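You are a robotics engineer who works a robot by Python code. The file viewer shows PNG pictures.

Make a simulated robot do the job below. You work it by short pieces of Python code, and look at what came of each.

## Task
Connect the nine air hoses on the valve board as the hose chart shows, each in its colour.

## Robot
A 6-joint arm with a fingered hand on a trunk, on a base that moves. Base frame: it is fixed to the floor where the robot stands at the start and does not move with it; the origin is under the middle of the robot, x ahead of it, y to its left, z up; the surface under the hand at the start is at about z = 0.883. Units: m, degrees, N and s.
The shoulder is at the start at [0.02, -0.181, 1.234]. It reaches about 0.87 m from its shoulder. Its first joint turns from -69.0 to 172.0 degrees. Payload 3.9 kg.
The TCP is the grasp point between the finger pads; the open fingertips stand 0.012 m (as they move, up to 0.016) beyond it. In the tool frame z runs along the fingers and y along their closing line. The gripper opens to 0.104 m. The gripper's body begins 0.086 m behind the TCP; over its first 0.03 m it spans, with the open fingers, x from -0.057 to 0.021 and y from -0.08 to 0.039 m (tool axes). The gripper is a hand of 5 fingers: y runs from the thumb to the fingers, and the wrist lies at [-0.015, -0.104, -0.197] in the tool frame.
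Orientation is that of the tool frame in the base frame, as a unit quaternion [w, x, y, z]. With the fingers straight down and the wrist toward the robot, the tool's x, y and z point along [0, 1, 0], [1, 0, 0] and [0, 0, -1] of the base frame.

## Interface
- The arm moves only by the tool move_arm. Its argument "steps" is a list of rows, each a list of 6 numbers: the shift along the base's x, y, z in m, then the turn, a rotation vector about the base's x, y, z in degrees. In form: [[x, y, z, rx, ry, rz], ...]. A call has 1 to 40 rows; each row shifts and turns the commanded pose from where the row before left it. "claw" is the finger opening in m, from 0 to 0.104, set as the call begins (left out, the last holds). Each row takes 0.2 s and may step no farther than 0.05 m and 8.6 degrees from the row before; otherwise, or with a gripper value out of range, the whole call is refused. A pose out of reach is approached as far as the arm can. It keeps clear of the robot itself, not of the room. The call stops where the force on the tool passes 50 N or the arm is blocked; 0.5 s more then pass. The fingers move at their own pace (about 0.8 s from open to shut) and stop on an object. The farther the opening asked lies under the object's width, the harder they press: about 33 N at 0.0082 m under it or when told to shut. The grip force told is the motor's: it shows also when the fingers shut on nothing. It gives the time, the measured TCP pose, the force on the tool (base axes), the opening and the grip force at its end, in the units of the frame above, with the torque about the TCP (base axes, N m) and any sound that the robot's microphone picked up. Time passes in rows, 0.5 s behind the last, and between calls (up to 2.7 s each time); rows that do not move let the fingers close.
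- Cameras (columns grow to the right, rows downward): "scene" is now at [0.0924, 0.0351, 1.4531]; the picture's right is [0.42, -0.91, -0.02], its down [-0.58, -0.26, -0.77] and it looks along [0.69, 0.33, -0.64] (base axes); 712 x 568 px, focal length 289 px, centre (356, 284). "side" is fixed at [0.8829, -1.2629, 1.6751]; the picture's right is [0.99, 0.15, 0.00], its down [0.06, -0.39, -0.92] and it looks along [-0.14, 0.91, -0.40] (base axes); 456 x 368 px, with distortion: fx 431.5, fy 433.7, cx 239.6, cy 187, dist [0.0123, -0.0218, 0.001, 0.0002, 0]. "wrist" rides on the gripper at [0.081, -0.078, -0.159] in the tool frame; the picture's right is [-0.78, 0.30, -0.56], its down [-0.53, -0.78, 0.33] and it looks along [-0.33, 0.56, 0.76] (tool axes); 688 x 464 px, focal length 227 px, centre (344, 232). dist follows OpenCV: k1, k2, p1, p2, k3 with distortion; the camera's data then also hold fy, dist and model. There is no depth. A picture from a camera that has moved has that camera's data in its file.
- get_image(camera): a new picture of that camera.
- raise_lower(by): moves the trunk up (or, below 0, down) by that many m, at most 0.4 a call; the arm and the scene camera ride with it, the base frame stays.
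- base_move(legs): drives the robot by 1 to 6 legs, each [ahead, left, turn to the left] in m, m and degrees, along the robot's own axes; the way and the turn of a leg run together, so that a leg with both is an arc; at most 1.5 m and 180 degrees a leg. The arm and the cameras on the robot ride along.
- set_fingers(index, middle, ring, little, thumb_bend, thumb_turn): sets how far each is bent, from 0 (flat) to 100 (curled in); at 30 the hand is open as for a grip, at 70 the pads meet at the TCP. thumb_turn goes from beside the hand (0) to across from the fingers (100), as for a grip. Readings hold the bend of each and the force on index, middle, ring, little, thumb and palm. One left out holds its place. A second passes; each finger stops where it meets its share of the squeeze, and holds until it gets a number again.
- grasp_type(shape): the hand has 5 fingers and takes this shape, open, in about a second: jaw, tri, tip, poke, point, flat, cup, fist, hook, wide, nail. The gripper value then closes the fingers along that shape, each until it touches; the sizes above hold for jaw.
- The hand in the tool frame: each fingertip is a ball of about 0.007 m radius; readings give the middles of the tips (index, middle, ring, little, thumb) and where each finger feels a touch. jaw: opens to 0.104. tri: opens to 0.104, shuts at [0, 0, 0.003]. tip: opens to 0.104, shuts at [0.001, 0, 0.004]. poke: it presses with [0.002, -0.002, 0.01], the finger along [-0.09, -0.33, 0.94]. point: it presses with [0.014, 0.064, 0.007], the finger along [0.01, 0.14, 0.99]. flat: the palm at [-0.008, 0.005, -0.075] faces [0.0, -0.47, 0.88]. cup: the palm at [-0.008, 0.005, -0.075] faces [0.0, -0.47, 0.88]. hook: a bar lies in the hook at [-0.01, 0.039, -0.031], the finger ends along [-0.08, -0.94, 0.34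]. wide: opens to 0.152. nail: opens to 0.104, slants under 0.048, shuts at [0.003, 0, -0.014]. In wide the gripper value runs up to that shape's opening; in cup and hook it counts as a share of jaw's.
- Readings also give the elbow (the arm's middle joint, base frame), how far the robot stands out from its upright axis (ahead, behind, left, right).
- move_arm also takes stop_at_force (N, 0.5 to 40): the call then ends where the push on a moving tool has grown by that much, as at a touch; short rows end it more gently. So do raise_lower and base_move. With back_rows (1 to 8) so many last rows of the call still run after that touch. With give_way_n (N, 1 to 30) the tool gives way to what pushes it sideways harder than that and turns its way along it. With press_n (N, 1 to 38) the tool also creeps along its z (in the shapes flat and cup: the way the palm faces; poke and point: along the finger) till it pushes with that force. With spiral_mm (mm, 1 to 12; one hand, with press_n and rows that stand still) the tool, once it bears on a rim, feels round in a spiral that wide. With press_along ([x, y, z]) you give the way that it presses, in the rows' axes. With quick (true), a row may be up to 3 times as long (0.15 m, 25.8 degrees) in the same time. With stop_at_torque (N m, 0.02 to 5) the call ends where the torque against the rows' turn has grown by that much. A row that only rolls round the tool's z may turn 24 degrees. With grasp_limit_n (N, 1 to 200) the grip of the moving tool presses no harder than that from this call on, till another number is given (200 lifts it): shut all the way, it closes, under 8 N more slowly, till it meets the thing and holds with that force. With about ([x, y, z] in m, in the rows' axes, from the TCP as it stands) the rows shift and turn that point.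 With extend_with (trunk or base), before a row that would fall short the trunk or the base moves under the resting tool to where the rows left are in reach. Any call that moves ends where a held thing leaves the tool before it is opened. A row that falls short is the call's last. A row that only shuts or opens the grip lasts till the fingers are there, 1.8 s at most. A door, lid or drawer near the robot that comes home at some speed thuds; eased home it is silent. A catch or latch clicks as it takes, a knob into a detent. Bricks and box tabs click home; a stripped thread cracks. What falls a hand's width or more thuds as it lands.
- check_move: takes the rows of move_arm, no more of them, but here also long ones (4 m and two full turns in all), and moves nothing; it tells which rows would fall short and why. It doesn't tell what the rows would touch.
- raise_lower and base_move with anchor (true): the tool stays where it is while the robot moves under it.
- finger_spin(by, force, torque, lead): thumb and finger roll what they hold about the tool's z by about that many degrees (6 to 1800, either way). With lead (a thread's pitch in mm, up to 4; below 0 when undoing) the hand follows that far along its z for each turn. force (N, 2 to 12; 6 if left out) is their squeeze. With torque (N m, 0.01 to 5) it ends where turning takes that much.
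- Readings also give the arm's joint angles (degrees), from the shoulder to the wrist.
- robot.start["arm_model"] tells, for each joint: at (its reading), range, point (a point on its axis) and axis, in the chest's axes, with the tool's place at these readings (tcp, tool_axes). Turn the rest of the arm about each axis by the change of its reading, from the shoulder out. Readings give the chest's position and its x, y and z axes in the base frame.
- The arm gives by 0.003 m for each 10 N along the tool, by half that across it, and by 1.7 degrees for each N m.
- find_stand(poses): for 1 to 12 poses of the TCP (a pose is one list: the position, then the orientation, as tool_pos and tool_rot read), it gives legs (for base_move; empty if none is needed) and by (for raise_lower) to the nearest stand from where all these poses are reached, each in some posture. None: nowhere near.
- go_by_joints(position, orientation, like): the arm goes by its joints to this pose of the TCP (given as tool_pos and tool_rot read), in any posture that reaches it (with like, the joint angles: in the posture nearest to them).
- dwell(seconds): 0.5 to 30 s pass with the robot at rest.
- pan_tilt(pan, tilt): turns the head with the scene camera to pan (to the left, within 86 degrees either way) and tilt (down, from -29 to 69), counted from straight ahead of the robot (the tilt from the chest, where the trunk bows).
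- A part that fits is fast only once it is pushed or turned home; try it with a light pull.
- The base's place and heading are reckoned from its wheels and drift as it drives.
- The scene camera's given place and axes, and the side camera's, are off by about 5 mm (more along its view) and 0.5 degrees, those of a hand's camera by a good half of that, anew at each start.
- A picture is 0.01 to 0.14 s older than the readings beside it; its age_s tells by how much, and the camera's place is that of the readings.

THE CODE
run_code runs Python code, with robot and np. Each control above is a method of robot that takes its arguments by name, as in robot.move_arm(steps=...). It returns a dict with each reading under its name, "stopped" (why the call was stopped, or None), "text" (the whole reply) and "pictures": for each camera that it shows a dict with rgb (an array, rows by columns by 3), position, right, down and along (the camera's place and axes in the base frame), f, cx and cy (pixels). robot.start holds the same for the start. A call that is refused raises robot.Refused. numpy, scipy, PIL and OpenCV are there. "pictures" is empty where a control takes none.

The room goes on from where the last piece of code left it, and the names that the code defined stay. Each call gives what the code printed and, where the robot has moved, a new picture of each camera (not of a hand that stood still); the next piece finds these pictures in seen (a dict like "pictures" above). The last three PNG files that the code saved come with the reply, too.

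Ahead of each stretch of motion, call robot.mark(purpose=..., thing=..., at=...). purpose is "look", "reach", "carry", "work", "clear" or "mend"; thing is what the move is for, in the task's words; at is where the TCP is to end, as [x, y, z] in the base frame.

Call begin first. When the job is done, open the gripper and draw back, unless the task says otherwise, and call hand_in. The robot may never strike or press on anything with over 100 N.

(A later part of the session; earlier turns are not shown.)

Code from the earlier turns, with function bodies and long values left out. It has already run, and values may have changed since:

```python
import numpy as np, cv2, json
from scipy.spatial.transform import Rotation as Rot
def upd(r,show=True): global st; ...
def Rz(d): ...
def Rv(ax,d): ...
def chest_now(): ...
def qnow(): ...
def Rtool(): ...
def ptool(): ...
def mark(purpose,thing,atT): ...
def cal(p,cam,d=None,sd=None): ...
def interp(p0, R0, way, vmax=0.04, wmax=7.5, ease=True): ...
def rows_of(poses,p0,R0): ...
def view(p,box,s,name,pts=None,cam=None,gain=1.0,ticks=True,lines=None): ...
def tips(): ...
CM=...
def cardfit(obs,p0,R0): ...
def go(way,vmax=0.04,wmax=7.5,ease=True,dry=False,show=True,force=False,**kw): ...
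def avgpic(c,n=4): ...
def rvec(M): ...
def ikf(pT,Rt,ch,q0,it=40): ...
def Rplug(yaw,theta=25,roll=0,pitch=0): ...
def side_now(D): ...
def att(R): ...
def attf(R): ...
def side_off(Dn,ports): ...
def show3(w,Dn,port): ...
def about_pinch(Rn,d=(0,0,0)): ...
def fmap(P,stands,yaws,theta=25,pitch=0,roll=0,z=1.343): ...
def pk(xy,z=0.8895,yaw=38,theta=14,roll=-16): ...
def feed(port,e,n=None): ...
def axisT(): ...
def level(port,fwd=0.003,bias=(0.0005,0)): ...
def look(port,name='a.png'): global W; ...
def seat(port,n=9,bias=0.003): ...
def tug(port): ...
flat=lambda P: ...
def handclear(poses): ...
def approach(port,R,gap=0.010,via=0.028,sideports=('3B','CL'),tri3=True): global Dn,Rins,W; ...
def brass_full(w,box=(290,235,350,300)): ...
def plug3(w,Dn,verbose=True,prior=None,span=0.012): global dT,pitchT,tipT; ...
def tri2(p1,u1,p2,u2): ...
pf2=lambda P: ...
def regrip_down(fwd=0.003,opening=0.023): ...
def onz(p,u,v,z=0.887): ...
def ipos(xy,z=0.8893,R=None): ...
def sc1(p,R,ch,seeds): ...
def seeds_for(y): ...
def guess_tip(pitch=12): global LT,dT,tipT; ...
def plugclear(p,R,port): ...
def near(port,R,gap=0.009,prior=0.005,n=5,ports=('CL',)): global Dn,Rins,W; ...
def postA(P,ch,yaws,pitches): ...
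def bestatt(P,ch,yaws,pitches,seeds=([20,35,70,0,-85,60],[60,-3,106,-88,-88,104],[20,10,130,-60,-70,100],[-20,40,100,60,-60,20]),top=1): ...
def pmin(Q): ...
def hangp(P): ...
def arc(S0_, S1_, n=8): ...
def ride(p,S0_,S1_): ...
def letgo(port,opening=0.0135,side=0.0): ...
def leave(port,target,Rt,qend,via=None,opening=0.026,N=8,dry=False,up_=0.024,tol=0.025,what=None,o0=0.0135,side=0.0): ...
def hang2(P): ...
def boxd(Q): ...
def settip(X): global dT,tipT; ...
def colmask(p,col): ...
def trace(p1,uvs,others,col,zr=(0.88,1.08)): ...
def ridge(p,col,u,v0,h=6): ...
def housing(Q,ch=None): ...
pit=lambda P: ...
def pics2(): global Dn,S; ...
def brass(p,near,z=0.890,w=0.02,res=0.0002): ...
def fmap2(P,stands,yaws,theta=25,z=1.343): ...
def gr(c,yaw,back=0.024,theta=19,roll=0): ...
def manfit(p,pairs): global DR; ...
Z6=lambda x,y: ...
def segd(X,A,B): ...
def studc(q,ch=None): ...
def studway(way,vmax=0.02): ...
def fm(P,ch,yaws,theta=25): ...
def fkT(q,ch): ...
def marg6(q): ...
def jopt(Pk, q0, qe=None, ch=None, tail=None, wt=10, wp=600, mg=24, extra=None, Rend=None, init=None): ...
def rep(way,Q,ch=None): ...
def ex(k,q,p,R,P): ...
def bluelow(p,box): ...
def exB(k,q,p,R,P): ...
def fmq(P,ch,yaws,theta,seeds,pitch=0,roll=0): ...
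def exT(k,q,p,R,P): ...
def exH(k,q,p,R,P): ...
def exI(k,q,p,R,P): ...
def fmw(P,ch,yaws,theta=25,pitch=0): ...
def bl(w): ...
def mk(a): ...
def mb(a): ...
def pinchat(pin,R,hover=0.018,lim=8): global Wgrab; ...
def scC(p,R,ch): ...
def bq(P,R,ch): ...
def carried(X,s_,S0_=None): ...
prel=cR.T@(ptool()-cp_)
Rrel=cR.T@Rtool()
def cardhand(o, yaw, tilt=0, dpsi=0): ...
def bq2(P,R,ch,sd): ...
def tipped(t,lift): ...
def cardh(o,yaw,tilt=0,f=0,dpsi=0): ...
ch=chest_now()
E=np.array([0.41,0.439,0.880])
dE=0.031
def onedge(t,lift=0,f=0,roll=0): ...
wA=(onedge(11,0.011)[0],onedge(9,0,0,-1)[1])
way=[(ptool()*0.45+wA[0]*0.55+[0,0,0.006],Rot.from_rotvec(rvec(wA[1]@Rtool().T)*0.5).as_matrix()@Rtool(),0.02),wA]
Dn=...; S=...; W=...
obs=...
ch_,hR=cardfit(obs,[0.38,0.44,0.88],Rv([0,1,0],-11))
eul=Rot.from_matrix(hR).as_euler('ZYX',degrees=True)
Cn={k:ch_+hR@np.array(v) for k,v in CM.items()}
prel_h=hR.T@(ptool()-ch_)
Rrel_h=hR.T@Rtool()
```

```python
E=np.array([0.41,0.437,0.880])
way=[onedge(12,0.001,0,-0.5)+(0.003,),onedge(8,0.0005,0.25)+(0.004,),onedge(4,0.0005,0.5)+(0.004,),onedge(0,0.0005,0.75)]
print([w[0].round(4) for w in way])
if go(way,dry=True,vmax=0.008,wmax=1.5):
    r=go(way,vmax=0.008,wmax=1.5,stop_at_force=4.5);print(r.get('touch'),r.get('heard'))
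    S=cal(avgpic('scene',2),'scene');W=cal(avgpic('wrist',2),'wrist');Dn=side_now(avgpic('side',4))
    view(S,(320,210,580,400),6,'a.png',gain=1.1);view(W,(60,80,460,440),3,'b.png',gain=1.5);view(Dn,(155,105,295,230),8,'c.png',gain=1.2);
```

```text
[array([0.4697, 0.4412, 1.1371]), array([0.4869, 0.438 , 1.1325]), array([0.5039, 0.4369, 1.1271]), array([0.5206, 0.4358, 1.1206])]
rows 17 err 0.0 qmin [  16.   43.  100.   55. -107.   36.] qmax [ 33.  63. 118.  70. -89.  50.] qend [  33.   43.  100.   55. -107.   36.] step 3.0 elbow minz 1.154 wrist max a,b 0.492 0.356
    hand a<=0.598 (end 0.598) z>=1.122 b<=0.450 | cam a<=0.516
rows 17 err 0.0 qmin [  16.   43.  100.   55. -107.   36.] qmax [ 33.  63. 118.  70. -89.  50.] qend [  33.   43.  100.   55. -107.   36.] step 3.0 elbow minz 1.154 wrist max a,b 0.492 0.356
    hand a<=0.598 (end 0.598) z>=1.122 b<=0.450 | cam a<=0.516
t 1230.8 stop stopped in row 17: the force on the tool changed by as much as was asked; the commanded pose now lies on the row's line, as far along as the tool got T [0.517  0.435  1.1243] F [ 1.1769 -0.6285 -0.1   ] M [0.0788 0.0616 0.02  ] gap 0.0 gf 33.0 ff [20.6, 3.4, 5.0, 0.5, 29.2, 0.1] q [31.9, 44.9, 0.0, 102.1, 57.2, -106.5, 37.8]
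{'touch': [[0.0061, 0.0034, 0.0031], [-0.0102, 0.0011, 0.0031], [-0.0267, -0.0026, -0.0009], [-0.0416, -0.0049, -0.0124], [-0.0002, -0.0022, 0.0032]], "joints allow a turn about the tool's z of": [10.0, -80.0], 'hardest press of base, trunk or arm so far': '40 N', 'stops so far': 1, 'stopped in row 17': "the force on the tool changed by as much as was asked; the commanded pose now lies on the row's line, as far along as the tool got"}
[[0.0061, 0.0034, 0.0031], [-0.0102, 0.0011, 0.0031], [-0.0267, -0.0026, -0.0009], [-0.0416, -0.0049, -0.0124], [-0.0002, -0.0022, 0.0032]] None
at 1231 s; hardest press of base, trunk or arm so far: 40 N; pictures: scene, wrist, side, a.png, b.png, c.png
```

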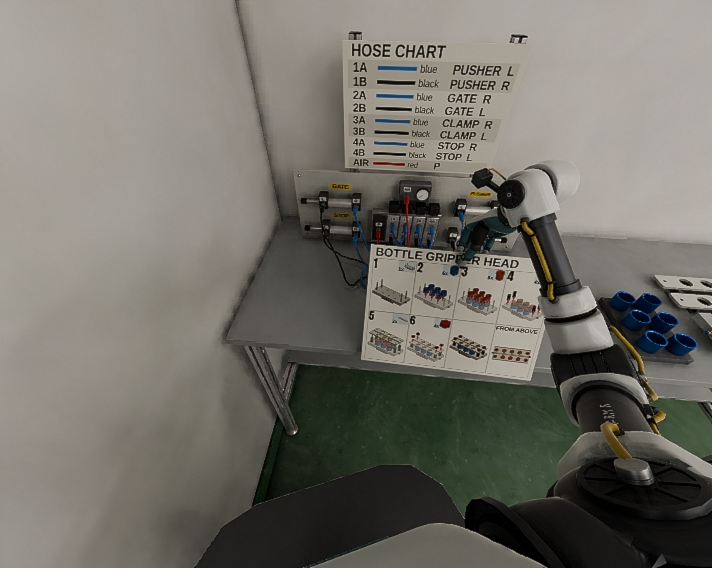

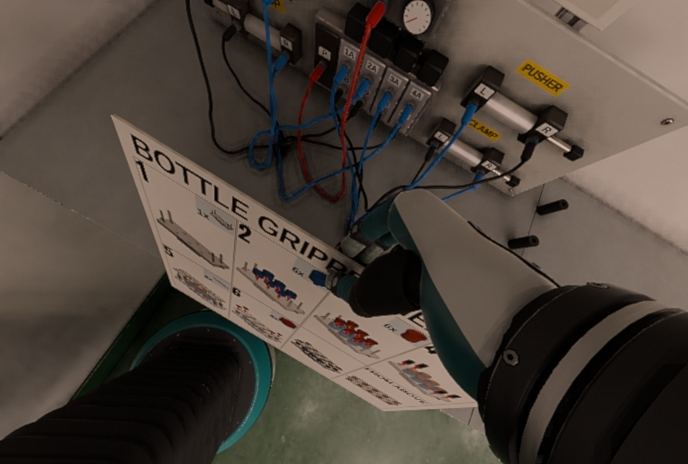

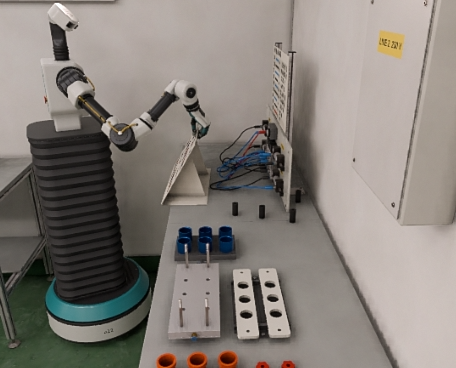

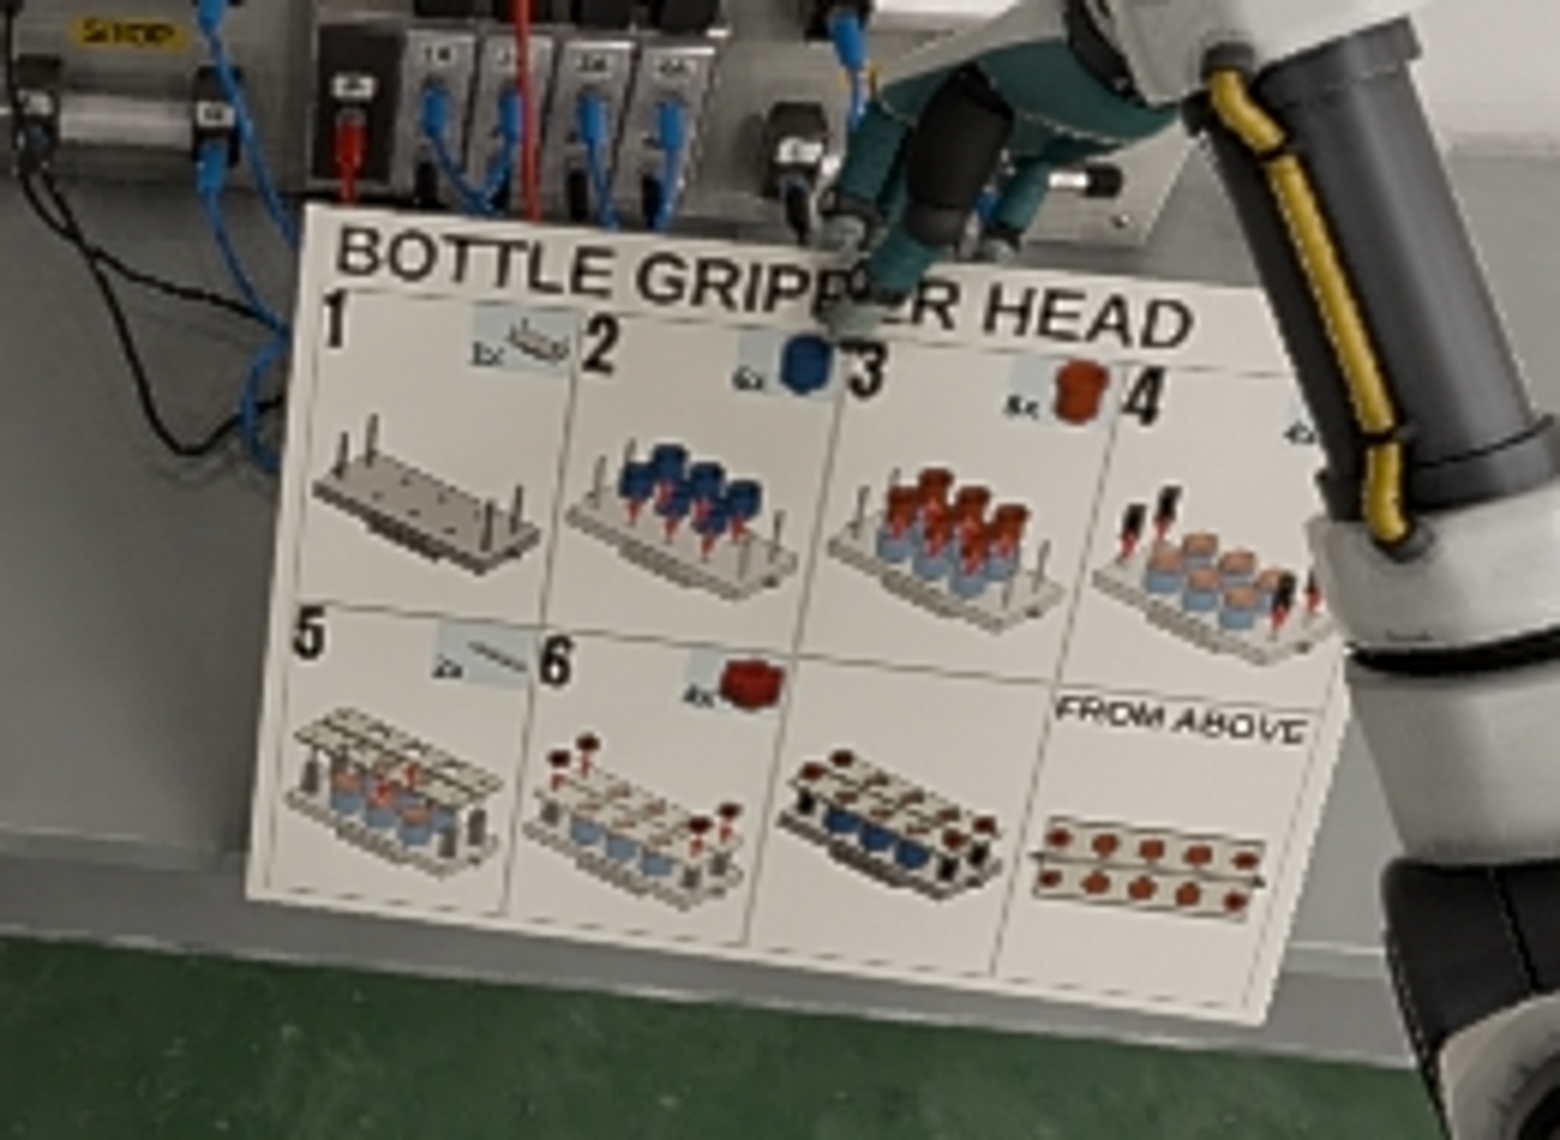

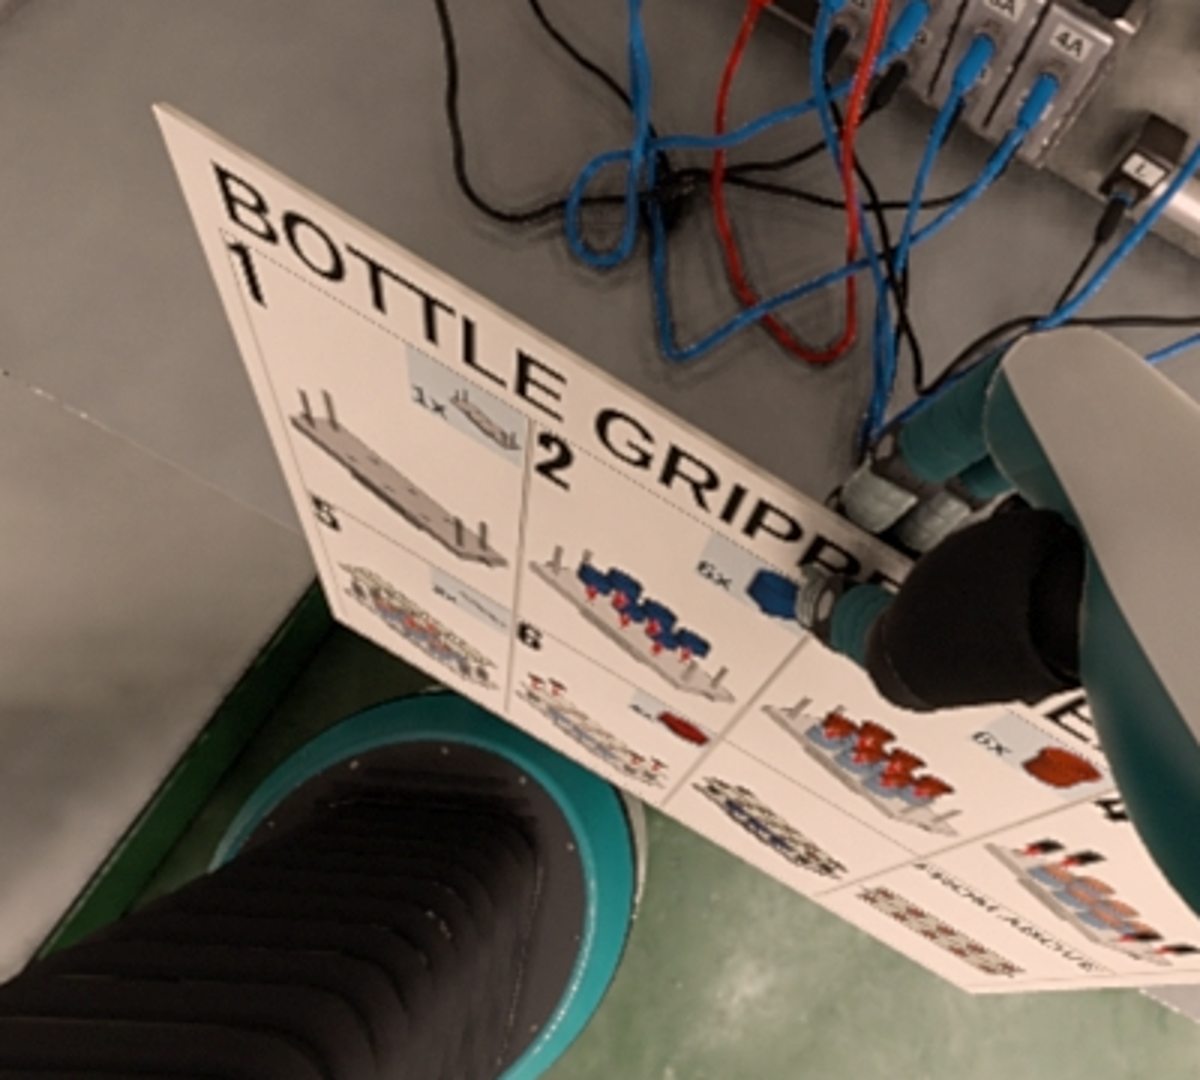

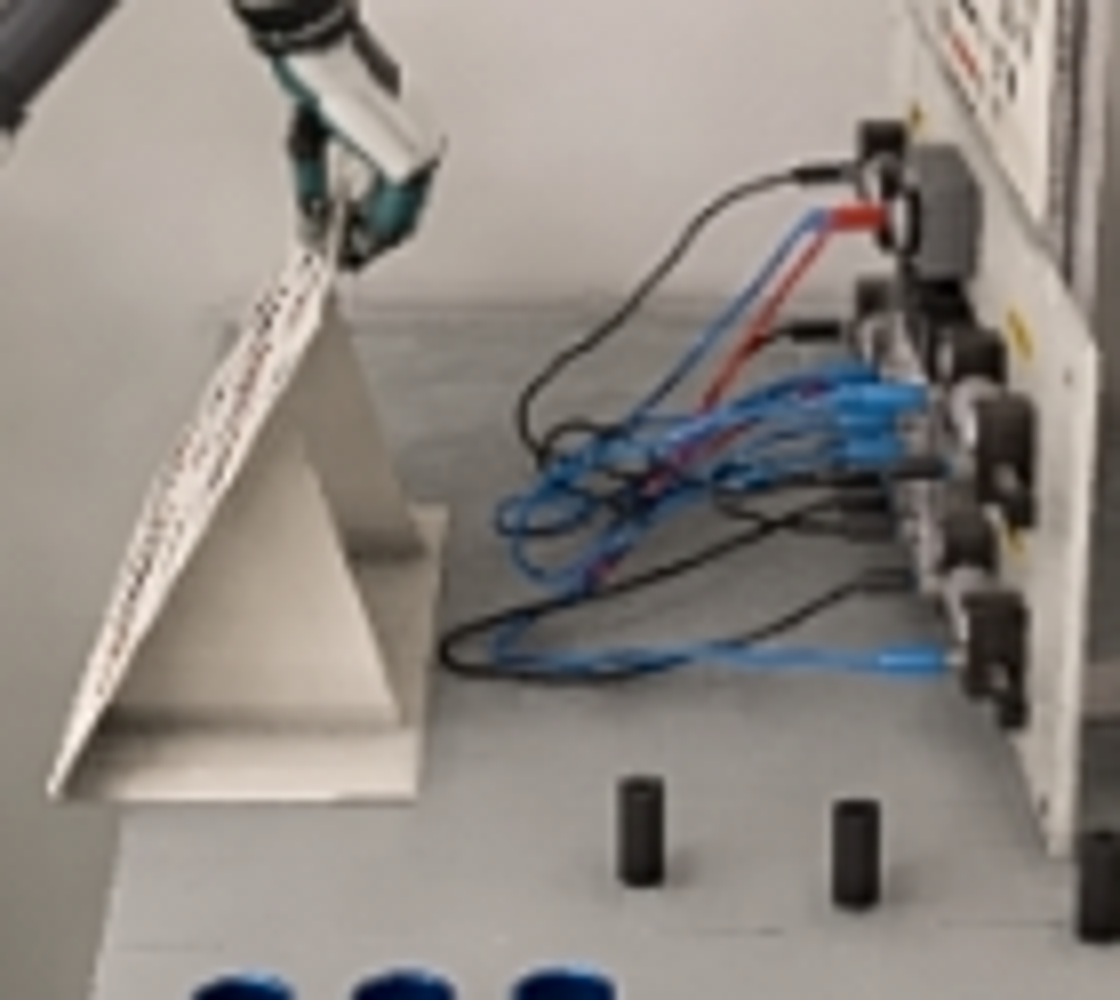

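```python
obs=[(S,'TL',320+305/6,210+205/6),(S,'BL',320+248/6,210+898/6),(S,'BR',320+1263/6,210+1024/6),(W,'TL',60+151/3,80+106/3),(W,'BL',60+335/3,80+618/3),(W,'BR',60+972/3,80+994/3),(Dn,'BR',155+48/8-0.2,105+798/8-0.3),(Dn,'KR',155+416/8-0.2,105+797/8-0.3),(Dn,'KL',155+447/8-0.2,105+505/8-0.3)]
co,cR=cardfit(obs,[0.38,0.44,0.88],np.eye(3));eul=Rot.from_matrix(cR).as_euler('ZYX',degrees=True);print(co,eul)
cyaw=eul[0];cR=Rz(cyaw);co[2]=0.881
TJ=np.array([[0.006,0.059,0.003],[-0.011,0.059,0.004],[-0.028,0.06,0],[-0.043,0.057,-0.019],[0,-0.06,0.002]])
def paneld(X,o=None,R=None):
    # distance in front of the panel (toward the robot), and height along it
    L=(np.atleast_2d(X)-(co if o is None else o))@(cR if R is None else R);return -(L[:,0]*0.866-(L[:,2]-0.003)*0.5),L[:,0]*0.5+L[:,2]*0.866
ch=chest_now()
sdB=[[10,40,90,80,-75,-50],[0,60,100,90,-70,-50],[-20,60,100,110,-80,-70]]
for th in (-25,-35,-45):
    best=min(np.arange(-5,15,0.5),key=lambda y:abs(paneld(TJ@Rplug(180+y,theta=th).T,R=Rz(-2.4))[0][:4].min()-paneld(TJ@Rplug(180+y,theta=th).T,R=Rz(-2.4))[0][4]))
    R=Rplug(180+best,theta=th);print(th,best,(TJ@R.T).round(3).tolist())
    print([ (int(s),q.round().astype(int).tolist()) if q is not None else None for s,q in (sc1(np.array([a,0.46,0.912]),R,ch,sdB) for a in (0.365,0.45,0.53,0.61))])
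```

```text
res [ 0.2  0.2 -0.2 -0.2  0.2 -0.3  0.1  0.1 -0.2 -0.2  0.  -0.3  0.2 -0.2 -1.  -0.8 -0.9 -0.2]
[0.3773 0.4377 0.8844] [-2.2586 -0.4061 -0.0297]
-25 5.5 [[-0.01, 0.058, -0.005], [0.006, 0.06, 0.001], [0.02, 0.062, 0.012], [0.025, 0.06, 0.035], [0.007, -0.06, -0.002]]
[(19, [-30, 60, 125, 66, -40, -62]), (34, [-7, 46, 109, 70, -60, -75]), (43, [12, 37, 90, 68, -71, -85]), (39, [33, 30, 62, 62, -76, -99])]
-35 3.0 [[-0.006, 0.059, -0.006], [0.008, 0.06, 0.003], [0.02, 0.061, 0.016], [0.021, 0.058, 0.04], [0.004, -0.06, -0.002]]
[(17, [-36, 55, 127, 50, -30, -59]), (30, [-15, 46, 114, 63, -46, -75]), (47, [4, 38, 97, 66, -58, -86]), (50, [23, 32, 74, 64, -64, -98])]
-45 0.5 [[-0.003, 0.059, -0.006], [0.01, 0.059, 0.005], [0.019, 0.06, 0.02], [0.016, 0.057, 0.044], [0.002, -0.06, -0.001]]
[(13, [-39, 46, 127, 36, -24, -61]), (24, [-20, 43, 116, 53, -35, -75]), (34, [-3, 37, 101, 61, -45, -88]), (41, [16, 32, 81, 64, -52, -100])]
at 1231 s; hardest press of base, trunk or arm so far: 40 N; pictures: none, as the robot has not moved
```

```python
co[2]=0.883
HB=np.vstack([TJ,[[0.012,0.074,-0.04],[-0.05,0.074,-0.045],[0,-0.068,-0.04],[0.021,0.039,-0.1],[-0.057,0.039,-0.1],[0.021,-0.08,-0.1],[-0.057,-0.08,-0.1]]])
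def cardgap(p,R,pts=HB):
    d,h=paneld(p+pts@R.T);dh=np.maximum(h-0.303,0);return np.where(dh>0,np.hypot(d,dh),d)-0.008
Rp=Rplug(184.5,theta=-28);pp=np.array([0.362,0.46,0.912])
qe=sc1(pp,Rp,ch,sdB)[1];print(qe,cardgap(pp,Rp).round(3))
pA=ptool();RA=Rtool();p2=pA+[0.004,0,0.028];R2=Rv([0,1,0],-4)@RA;p3=pA+[-0.008,0,0.052];R3=Rz(4)@Rv([0,1,0],-8)@RA
q3=ikf(p3,R3,ch,qnow())[0];print(q3)
Pk=[np.array(x) for x in ((0.475,0.44,1.175),(0.445,0.445,1.14),(0.418,0.45,1.085),(0.395,0.455,1.025),(0.375,0.458,0.965),pp)]
way,Q=jopt(Pk,q3,qe,ch,extra=lambda k,q,p,R,P: np.r_[np.clip(0.018-cardgap(p,R),0,None)*600*(k<5),max(q[1]-72,0)*0.5],mg=14,wp=120,Rend=Rp)
way=[fkT(q,ch)[:2] for q in Q];way[-1]=(pp,Rp);rep(way,Q)
way=[(p2,R2,0.01),(p3,R3,0.015)]+way;print(go(way,dry=True,vmax=0.035))
poses=interp(ptool(),Rtool(),way,vmax=0.035,wmax=7.5)
for p,R in poses: print(p.round(3),cardgap(p,R).min().round(3),(p+TJ@R.T)[:4,2].min().round(3))
```

```text
[-32.9007  59.4104 126.1615  60.3965 -35.3867 -59.835 ] [0.026 0.016 0.01  0.018 0.011 0.067 0.038 0.046 0.119 0.078 0.106 0.065]
[  31.4025   52.5193  109.2017   64.0697 -101.4814   38.6334]
[0.476 0.44  1.181] axis yaw,pitch [124. -22.] z [-0.09  0.01 -1.  ] [ 24.  60. 121.  68. -94.  19.] m 21 body 0.307 stud 0.57 hand a 0.546
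[0.44  0.448 1.145] axis yaw,pitch [149. -32.] z [ 0.03 -0.17 -0.98] [ 14.  66. 129.  72. -87.   1.] m 15 body 0.259 stud 0.58 hand a 0.509
[0.417 0.45  1.086] axis yaw,pitch [169. -35.] z [ 0.11 -0.22 -0.97] [  2.  69. 131.  72. -77. -16.] m 13 body 0.217 stud 0.58 hand a 0.478
[0.395 0.456 1.024] axis yaw,pitch [-178.  -37.] z [ 0.21 -0.18 -0.96] [-10.  69. 131.  70. -66. -32.] m 13 body 0.194 stud 0.58 hand a 0.445
[0.374 0.464 0.964] axis yaw,pitch [-173.  -43.] z [ 0.31 -0.07 -0.95] [-22.  66. 130.  66. -52. -46.] m 14 body 0.188 stud 0.59 hand a 0.412
[0.362 0.46  0.912] axis yaw,pitch [-176.  -53.] z [ 0.47  0.04 -0.88] [-33.  59. 126.  60. -36. -60.] m 18 body 0.185 stud 0.6 hand a 0.387
rows 22 err 0.0 qmin [ -33.   45.  102.   57. -106.  -60.] qmax [ 33.  71. 131.  73. -35.  38.] qend [-33.  59. 126.  60. -35. -60.] step 9.0 elbow minz 1.158 wrist max a,b 0.488 0.391
    hand a<=0.594 (end 0.387) z>=0.914 b<=0.527 | cam a<=0.511
True
[0.517 0.435 1.127] -0.072 1.099
[0.519 0.435 1.136] -0.069 1.109
[0.52  0.435 1.146] 0.043 1.12
[0.519 0.435 1.156] 0.038 1.132
[0.513 0.435 1.169] 0.033 1.146
[0.506 0.435 1.176] 0.029 1.157
[0.498 0.437 1.178] 0.023 1.162
[0.49  0.438 1.179] 0.019 1.166
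[0.482 0.439 1.18 ] 0.017 1.169
[0.474 0.441 1.177] 0.014 1.168
[0.463 0.443 1.168] 0.009 1.159
[0.453 0.445 1.158] 0.008 1.148
[0.443 0.447 1.147] 0.015 1.136
[0.433 0.449 1.128] 0.017 1.116
[0.424 0.449 1.104] 0.017 1.091
[0.414 0.451 1.076] 0.018 1.062
[0.403 0.454 1.046] 0.018 1.032
[0.392 0.457 1.015] 0.018 1.002
[0.381 0.461 0.984] 0.018 0.973
[0.371 0.462 0.951] 0.016 0.942
[0.364 0.461 0.922] 0.012 0.916
[0.362 0.46  0.912] 0.01 0.907
at 1231 s; hardest press of base, trunk or arm so far: 40 N; pictures: scene, wrist, side
```

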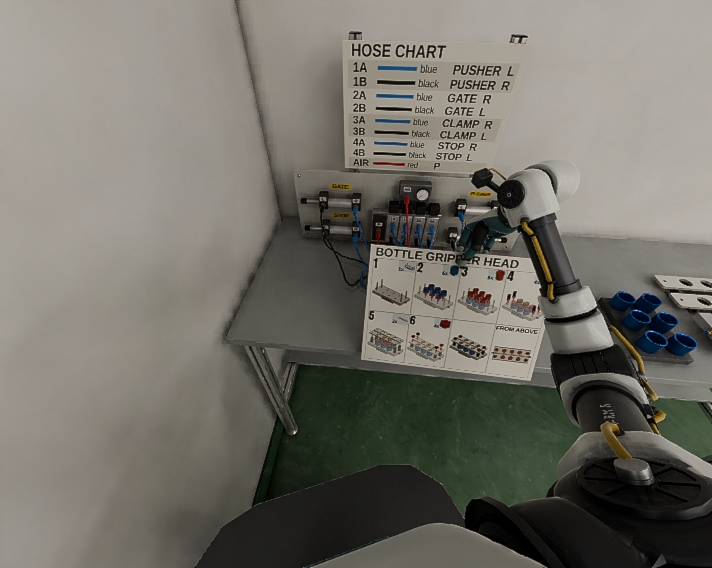

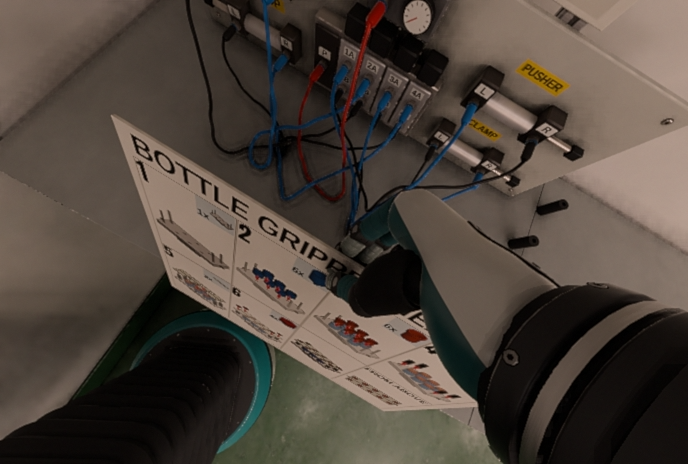

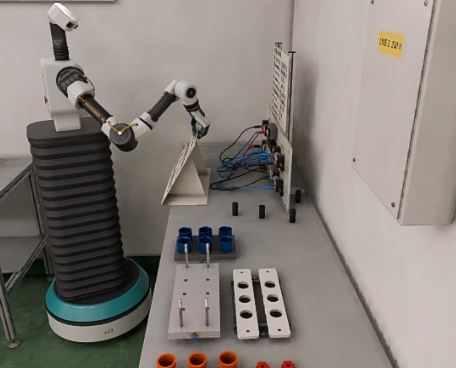

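```python
p2=pA+[0.004,0,0.032];p3=pA+[-0.008,0,0.06];R3=Rz(4)@Rv([0,1,0],-9)@RA
q3=ikf(p3,R3,ch,qnow())[0];pp=np.array([0.358,0.46,0.912]);qe=sc1(pp,Rp,ch,sdB)[1]
Pk=[np.array(x) for x in ((0.473,0.44,1.19),(0.438,0.445,1.158),(0.41,0.45,1.098),(0.388,0.455,1.033),(0.368,0.458,0.968),pp)]
way,Q=jopt(Pk,q3,qe,ch,extra=lambda k,q,p,R,P: np.r_[np.clip(0.028-cardgap(p,R),0,None)*600*(k<5),max(q[1]-72,0)*0.5],mg=12,wp=120,Rend=Rp)
way=[fkT(q,ch)[:2] for q in Q];way[-1]=(pp,Rp)
way=[(p2,R2,0.01),(p3,R3,0.015)]+way;good=go(way,dry=True,vmax=0.035)
poses=interp(ptool(),Rtool(),way,vmax=0.035,wmax=7.5);gaps=[cardgap(p,R).min() for p,R in poses];print(np.round(gaps,3))
if good and min(gaps[3:-1])>0.014:
    rows=rows_of(poses,ptool(),Rtool())
    mark('clear','instruction card',p3)
    r=upd(robot.move_arm(steps=[[0]*6]*2+rows[:5],claw=0.104),False);print(r['stopped'],r['finger_gap'],r['finger forces'],r.get('heard'))
    if not r['stopped'] and r['finger_gap']>0.09:
        mark('reach','foot of the instruction card',pp)
        r=upd(robot.move_arm(steps=rows[5:]));print(r.get('heard'),tips().round(3))
    S=cal(avgpic('scene',2),'scene');Dn=side_now(avgpic('side',4))
    view(S,(320,210,580,400),6,'a.png',gain=1.1);view(Dn,(130,105,295,230),8,'c.png',gain=1.2);
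```

```text
rows 23 err 0.0 qmin [ -34.   45.  101.   57. -106.  -59.] qmax [ 34.  74. 133.  74. -34.  39.] qend [-34.  60. 127.  59. -34. -59.] step 9.0 elbow minz 1.158 wrist max a,b 0.488 0.396
    hand a<=0.594 (end 0.383) z>=0.914 b<=0.529 | cam a<=0.511
would fall short: row 17, 20, 21, 22, 23 (row 17: the arm can't take that pose from this posture; short by 0.021 m and 5.0 degrees; another posture of the arm reaches the last pose; with extend_with the robot looks for a place from which the rows are in reach)
fingertips at the last pose, as now bent (base frame): [[0.221, 0.553, 0.905], [0.236, 0.557, 0.913], [0.25, 0.559, 0.924], [0.256, 0.561, 0.942], [0.23, 0.545, 0.909]]
[-0.072 -0.069  0.042  0.04   0.036  0.034  0.032  0.028  0.026  0.026  0.023  0.019  0.021  0.026  0.028  0.028  0.028  0.028  0.028  0.027  0.023  0.016  0.014]
at 1231 s; hardest press of base, trunk or arm so far: 40 N; pictures: scene, wrist, side
```

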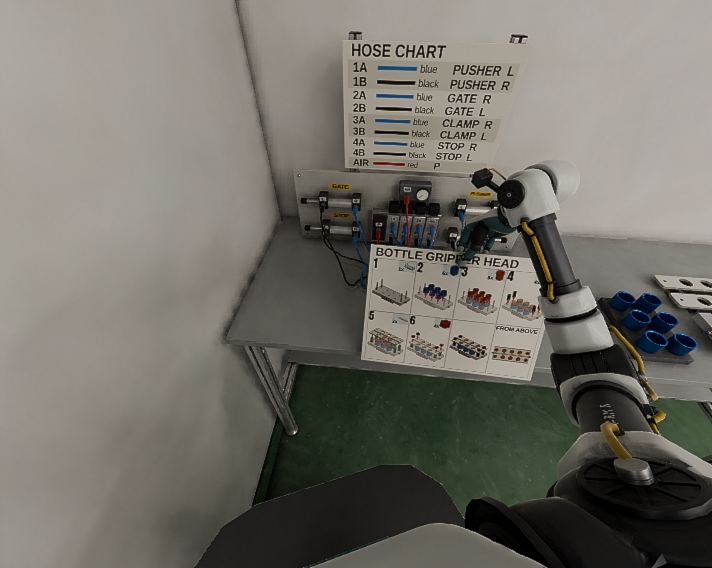

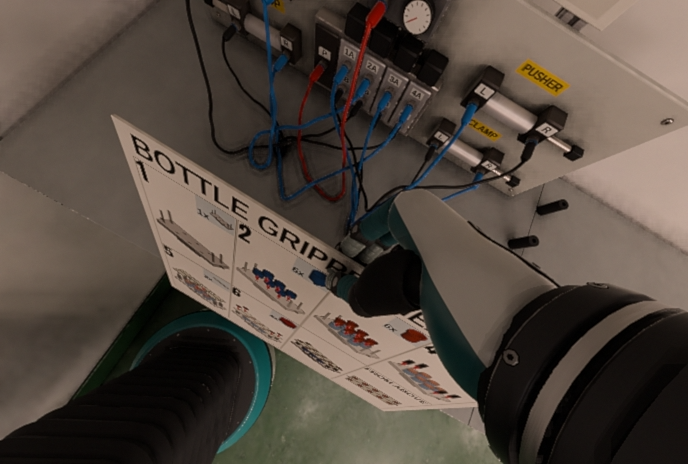

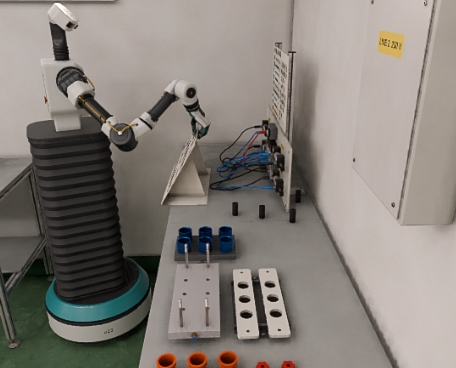

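```python
pp=np.array([0.360,0.462,0.912]);qe=sc1(pp,Rp,ch,sdB)[1]
Pk=[np.array(x) for x in ((0.473,0.445,1.19),(0.438,0.458,1.158),(0.41,0.468,1.098),(0.388,0.472,1.033),(0.368,0.468,0.968),pp)]
way,Q=jopt(Pk,q3,qe,ch,extra=lambda k,q,p,R,P: np.r_[np.clip(0.028-cardgap(p,R),0,None)*600*(k<5),max(q[1]-60,0)*1.5],mg=11,wp=100,Rend=Rp)
way=[fkT(q,ch)[:2] for q in Q];way[-1]=(pp,Rp);rep(way,Q)
way=[(p2,R2,0.01),(p3,R3,0.015)]+way;good=go(way,dry=True,vmax=0.035)
poses=interp(ptool(),Rtool(),way,vmax=0.035,wmax=7.5);gaps=[cardgap(p,R).min() for p,R in poses];print(good,np.round(gaps,3))
```

```text
[0.473 0.446 1.191] axis yaw,pitch [123. -22.] z [-0.08  0.   -1.  ] [ 27.  58. 122.  66. -98.  21.] m 17 body 0.298 stud 0.57 hand a 0.542
[0.437 0.461 1.159] axis yaw,pitch [148. -33.] z [ 0.05 -0.18 -0.98] [ 19.  60. 131.  68. -94.   3.] m 13 body 0.256 stud 0.57 hand a 0.504
[0.412 0.47  1.097] axis yaw,pitch [168. -36.] z [ 0.14 -0.22 -0.97] [  7.  60. 133.  67. -86. -15.] m 11 body 0.204 stud 0.57 hand a 0.472
[0.388 0.476 1.03 ] axis yaw,pitch [-179.  -38.] z [ 0.22 -0.17 -0.96] [ -6.  60. 134.  65. -74. -31.] m 10 body 0.176 stud 0.58 hand a 0.437
[0.365 0.479 0.966] axis yaw,pitch [-173.  -43.] z [ 0.31 -0.06 -0.95] [-20.  60. 132.  63. -58. -46.] m 12 body 0.172 stud 0.59 hand a 0.403
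[0.36  0.462 0.912] axis yaw,pitch [-176.  -53.] z [ 0.47  0.04 -0.88] [-32.  58. 127.  60. -37. -60.] m 17 body 0.182 stud 0.6 hand a 0.385
rows 23 err 0.0 qmin [ -33.   45.  101.   57. -106.  -60.] qmax [ 34.  62. 134.  68. -36.  39.] qend [-33.  59. 127.  60. -36. -60.] step 11.0 elbow minz 1.158 wrist max a,b 0.488 0.409
    hand a<=0.594 (end 0.385) z>=0.914 b<=0.544 | cam a<=0.511
True [-0.072 -0.069  0.042  0.04   0.036  0.034  0.032  0.028  0.026  0.026  0.023  0.02   0.021  0.027  0.028  0.028  0.028  0.028  0.028  0.027  0.022  0.015  0.012]
at 1231 s; hardest press of base, trunk or arm so far: 40 N; pictures: scene, wrist, side
```

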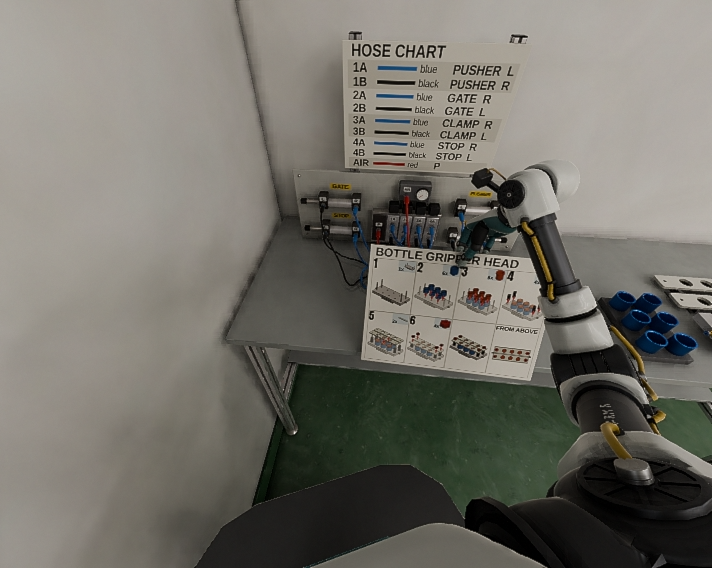

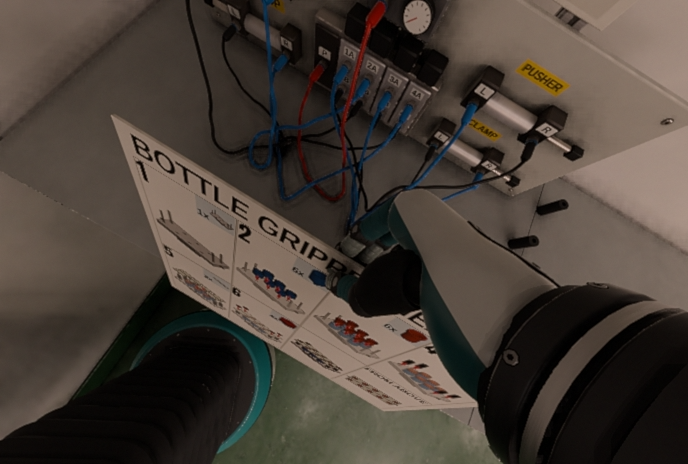

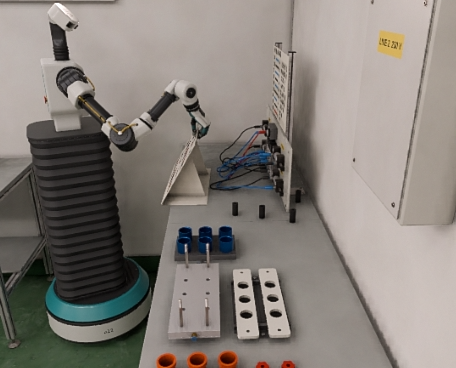

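```python
rows=rows_of(poses,ptool(),Rtool())
mark('clear','instruction card',p3)
r=upd(robot.move_arm(steps=[[0]*6]*2+rows[:5],claw=0.104),False);print(r['stopped'],r['finger_gap'],r['finger forces'],r.get('heard'))
if not r['stopped'] and r['finger_gap']>0.09:
    mark('reach','foot of the instruction card',pp)
    r=upd(robot.move_arm(steps=rows[5:]));print(r.get('heard'),tips().round(3),paneld(tips())[0].round(4))
S=cal(avgpic('scene',2),'scene');Dn=side_now(avgpic('side',4))
view(S,(320,210,580,420),6,'a.png',gain=1.1);view(Dn,(130,105,295,230),8,'c.png',gain=1.2);
```

```text
None 0.0973 [0.1, 0.0, 0.0, 0.1, 0.1, 0.0] None
t 1242.5 stop None T [0.3588 0.4628 0.9134] F [0.8737 1.3178 0.6   ] M [ 0.0386 -0.0104  0.01  ] gap 0.0973 gf 0.1 ff [0.1, 0.1, 0.1, 0.0, 0.1, 0.1] q [-33.8, 59.6, 0.0, 127.3, 58.4, -34.8, -57.8]
{"joints allow a turn about the tool's z of": [110.0, -70.0], 'hardest press of base, trunk or arm so far': '40 N', 'stops so far': 1}
None [[0.351 0.52  0.908]
 [0.366 0.522 0.915]
 [0.379 0.524 0.927]
 [0.384 0.521 0.951]
 [0.363 0.403 0.911]] [0.0368 0.0274 0.0218 0.0297 0.0242]
at 1246 s; hardest press of base, trunk or arm so far: 40 N; pictures: scene, wrist, side, a.png, c.png
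```

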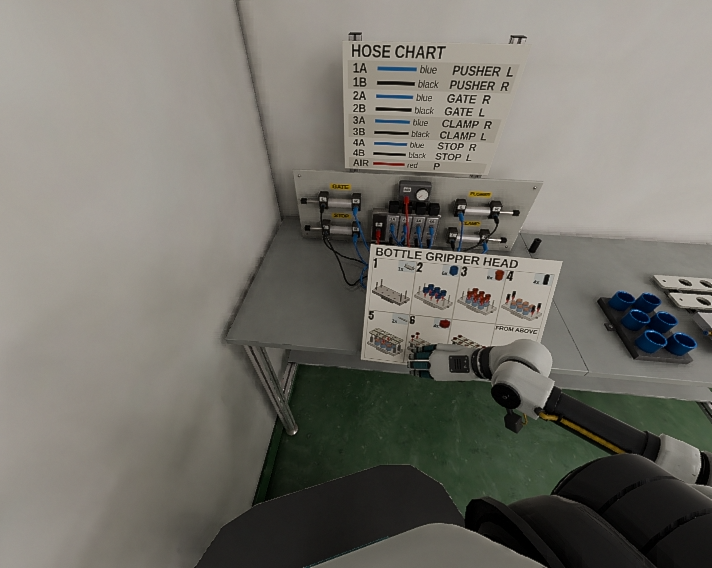

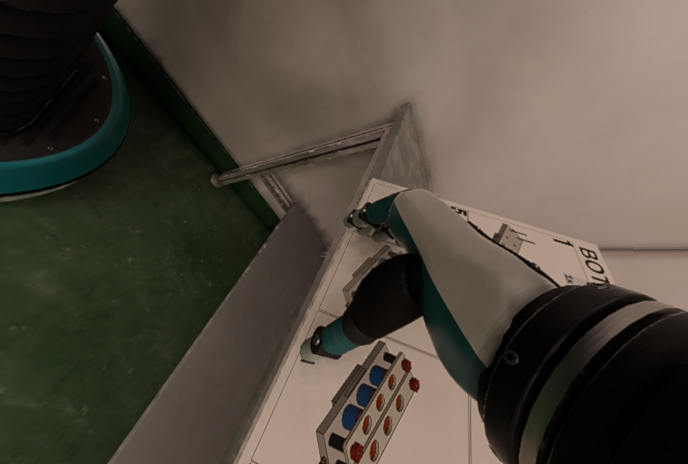

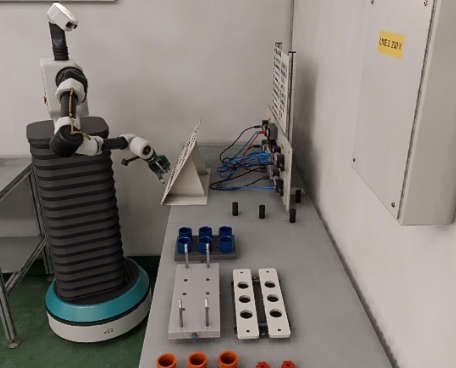

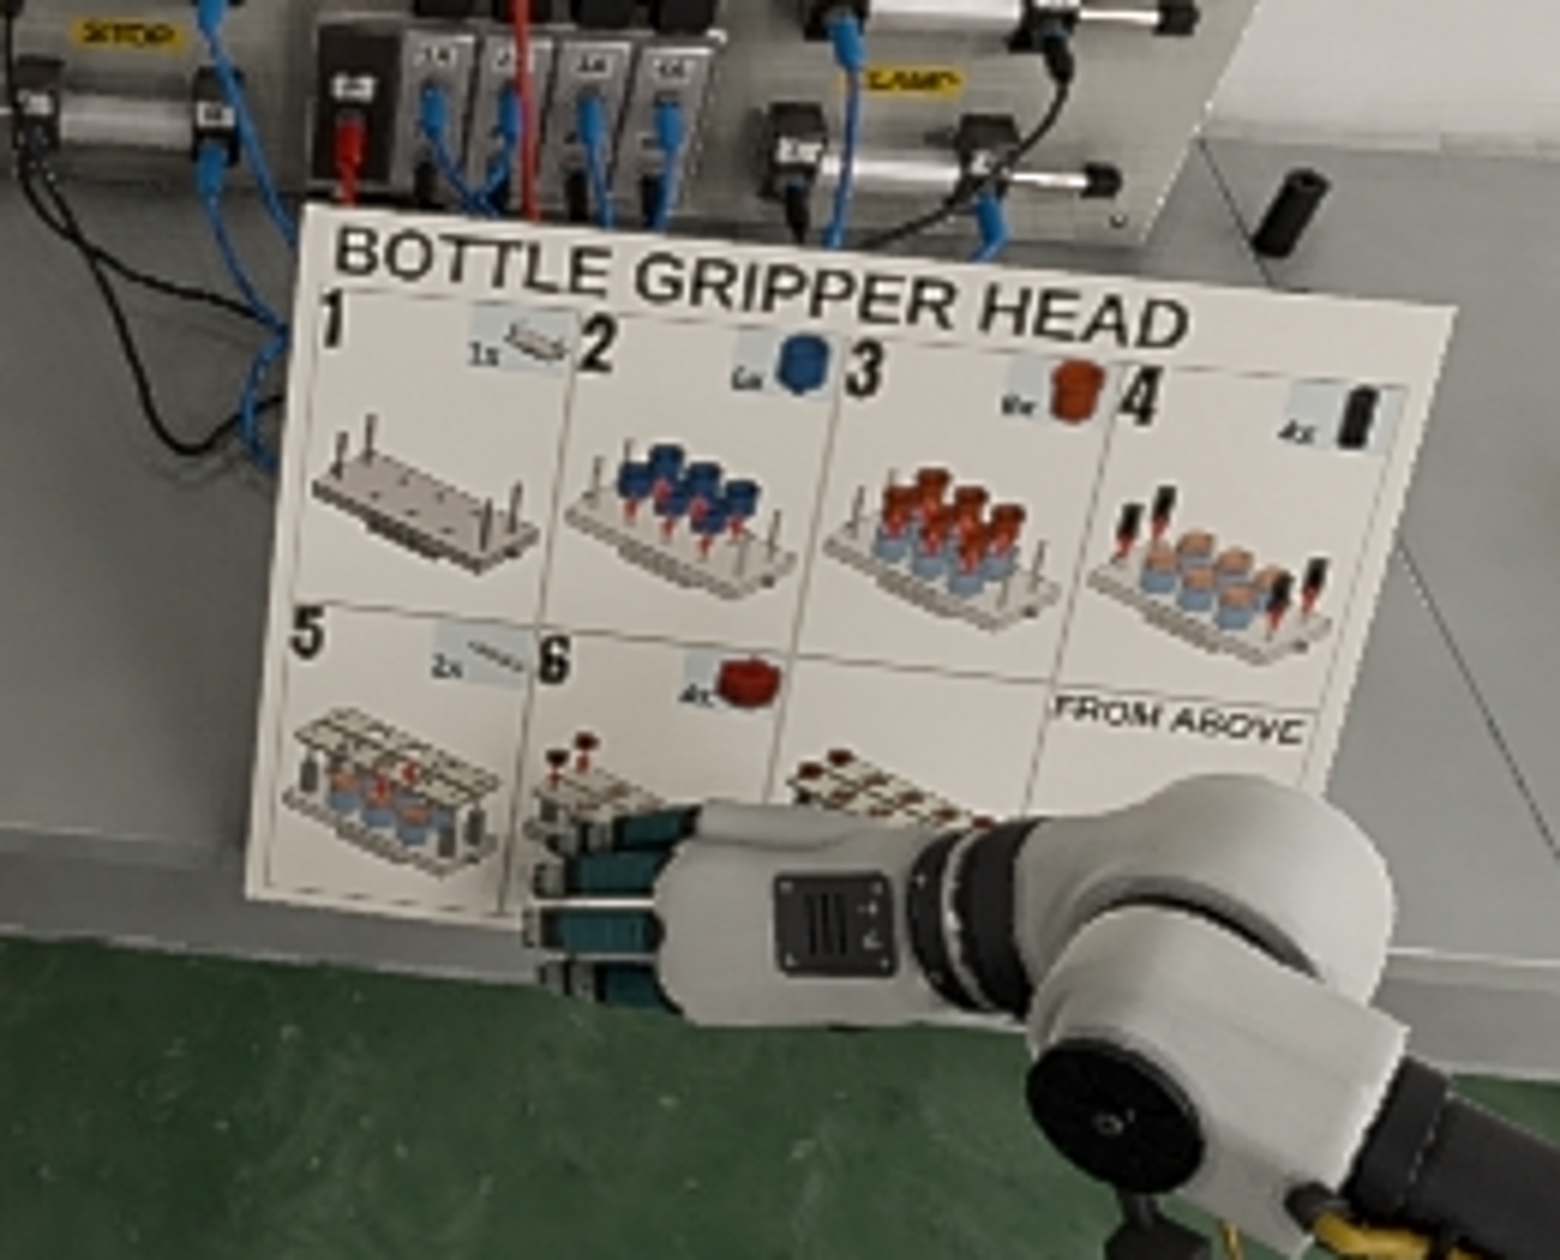

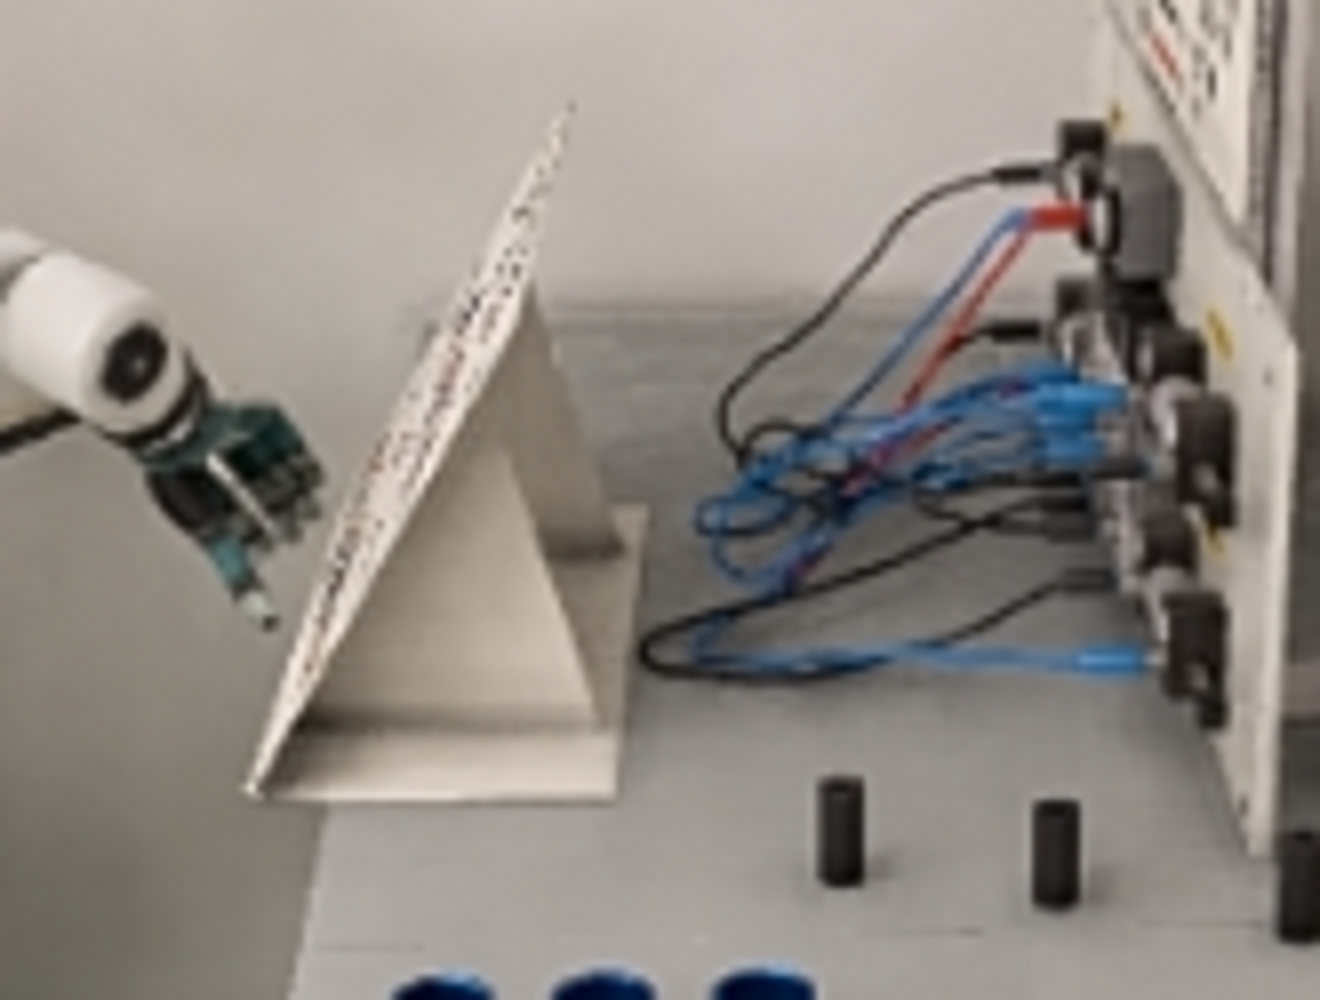

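```python
Rp2=Rz(1.2)@Rtool();p0=ptool()
mark('work','slide the instruction card to its place',np.array([0.597,0.462,0.912]))
way=[(p0+[0.015,0,-0.001],Rp2,0.004),(np.array([0.495,0.462,0.912]),Rp2)]
r=go(way,vmax=0.006,wmax=1,stop_at_force=8);print(r.get('touch'),r.get('heard'))
S=cal(avgpic('scene',2),'scene');Dn=side_now(avgpic('side',4))
view(S,(300,190,580,400),6,'a.png',gain=1.1);view(Dn,(160,105,305,225),9,'c.png',gain=1.3);
```

```text
rows 26 err 0.0 qmin [-32.  40. 101.  59. -64. -82.] qmax [  2.  58. 127.  69. -37. -60.] qend [  2.  40. 101.  69. -64. -82.] step 2.0 elbow minz 1.089 wrist max a,b 0.425 0.352
    hand a<=0.520 (end 0.520) z>=0.914 b<=0.522 | cam a<=0.362
t 1254.1 stop None T [0.4922 0.4627 0.9098] F [-4.9806 -0.4162  3.    ] M [-0.0349 -0.0527  0.03  ] gap 0.0931 gf 0.1 ff [0.1, 0.0, 2.9, 0.0, 2.5, 0.0] q [1.0, 41.1, 0.0, 101.4, 69.5, -62.8, -81.8]
{'touch': [None, None, [-0.031, 0.064, 0.0065], None, [-0.0053, -0.0617, 0.0077]], "joints allow a turn about the tool's z of": [240.0, -70.0], 'hardest press of base, trunk or arm so far': '40 N', 'stops so far': 1}
[None, None, [-0.031, 0.064, 0.0065], None, [-0.0053, -0.0617, 0.0077]] None
at 1258 s; hardest press of base, trunk or arm so far: 40 N; pictures: scene, wrist, side, a.png, c.png
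```

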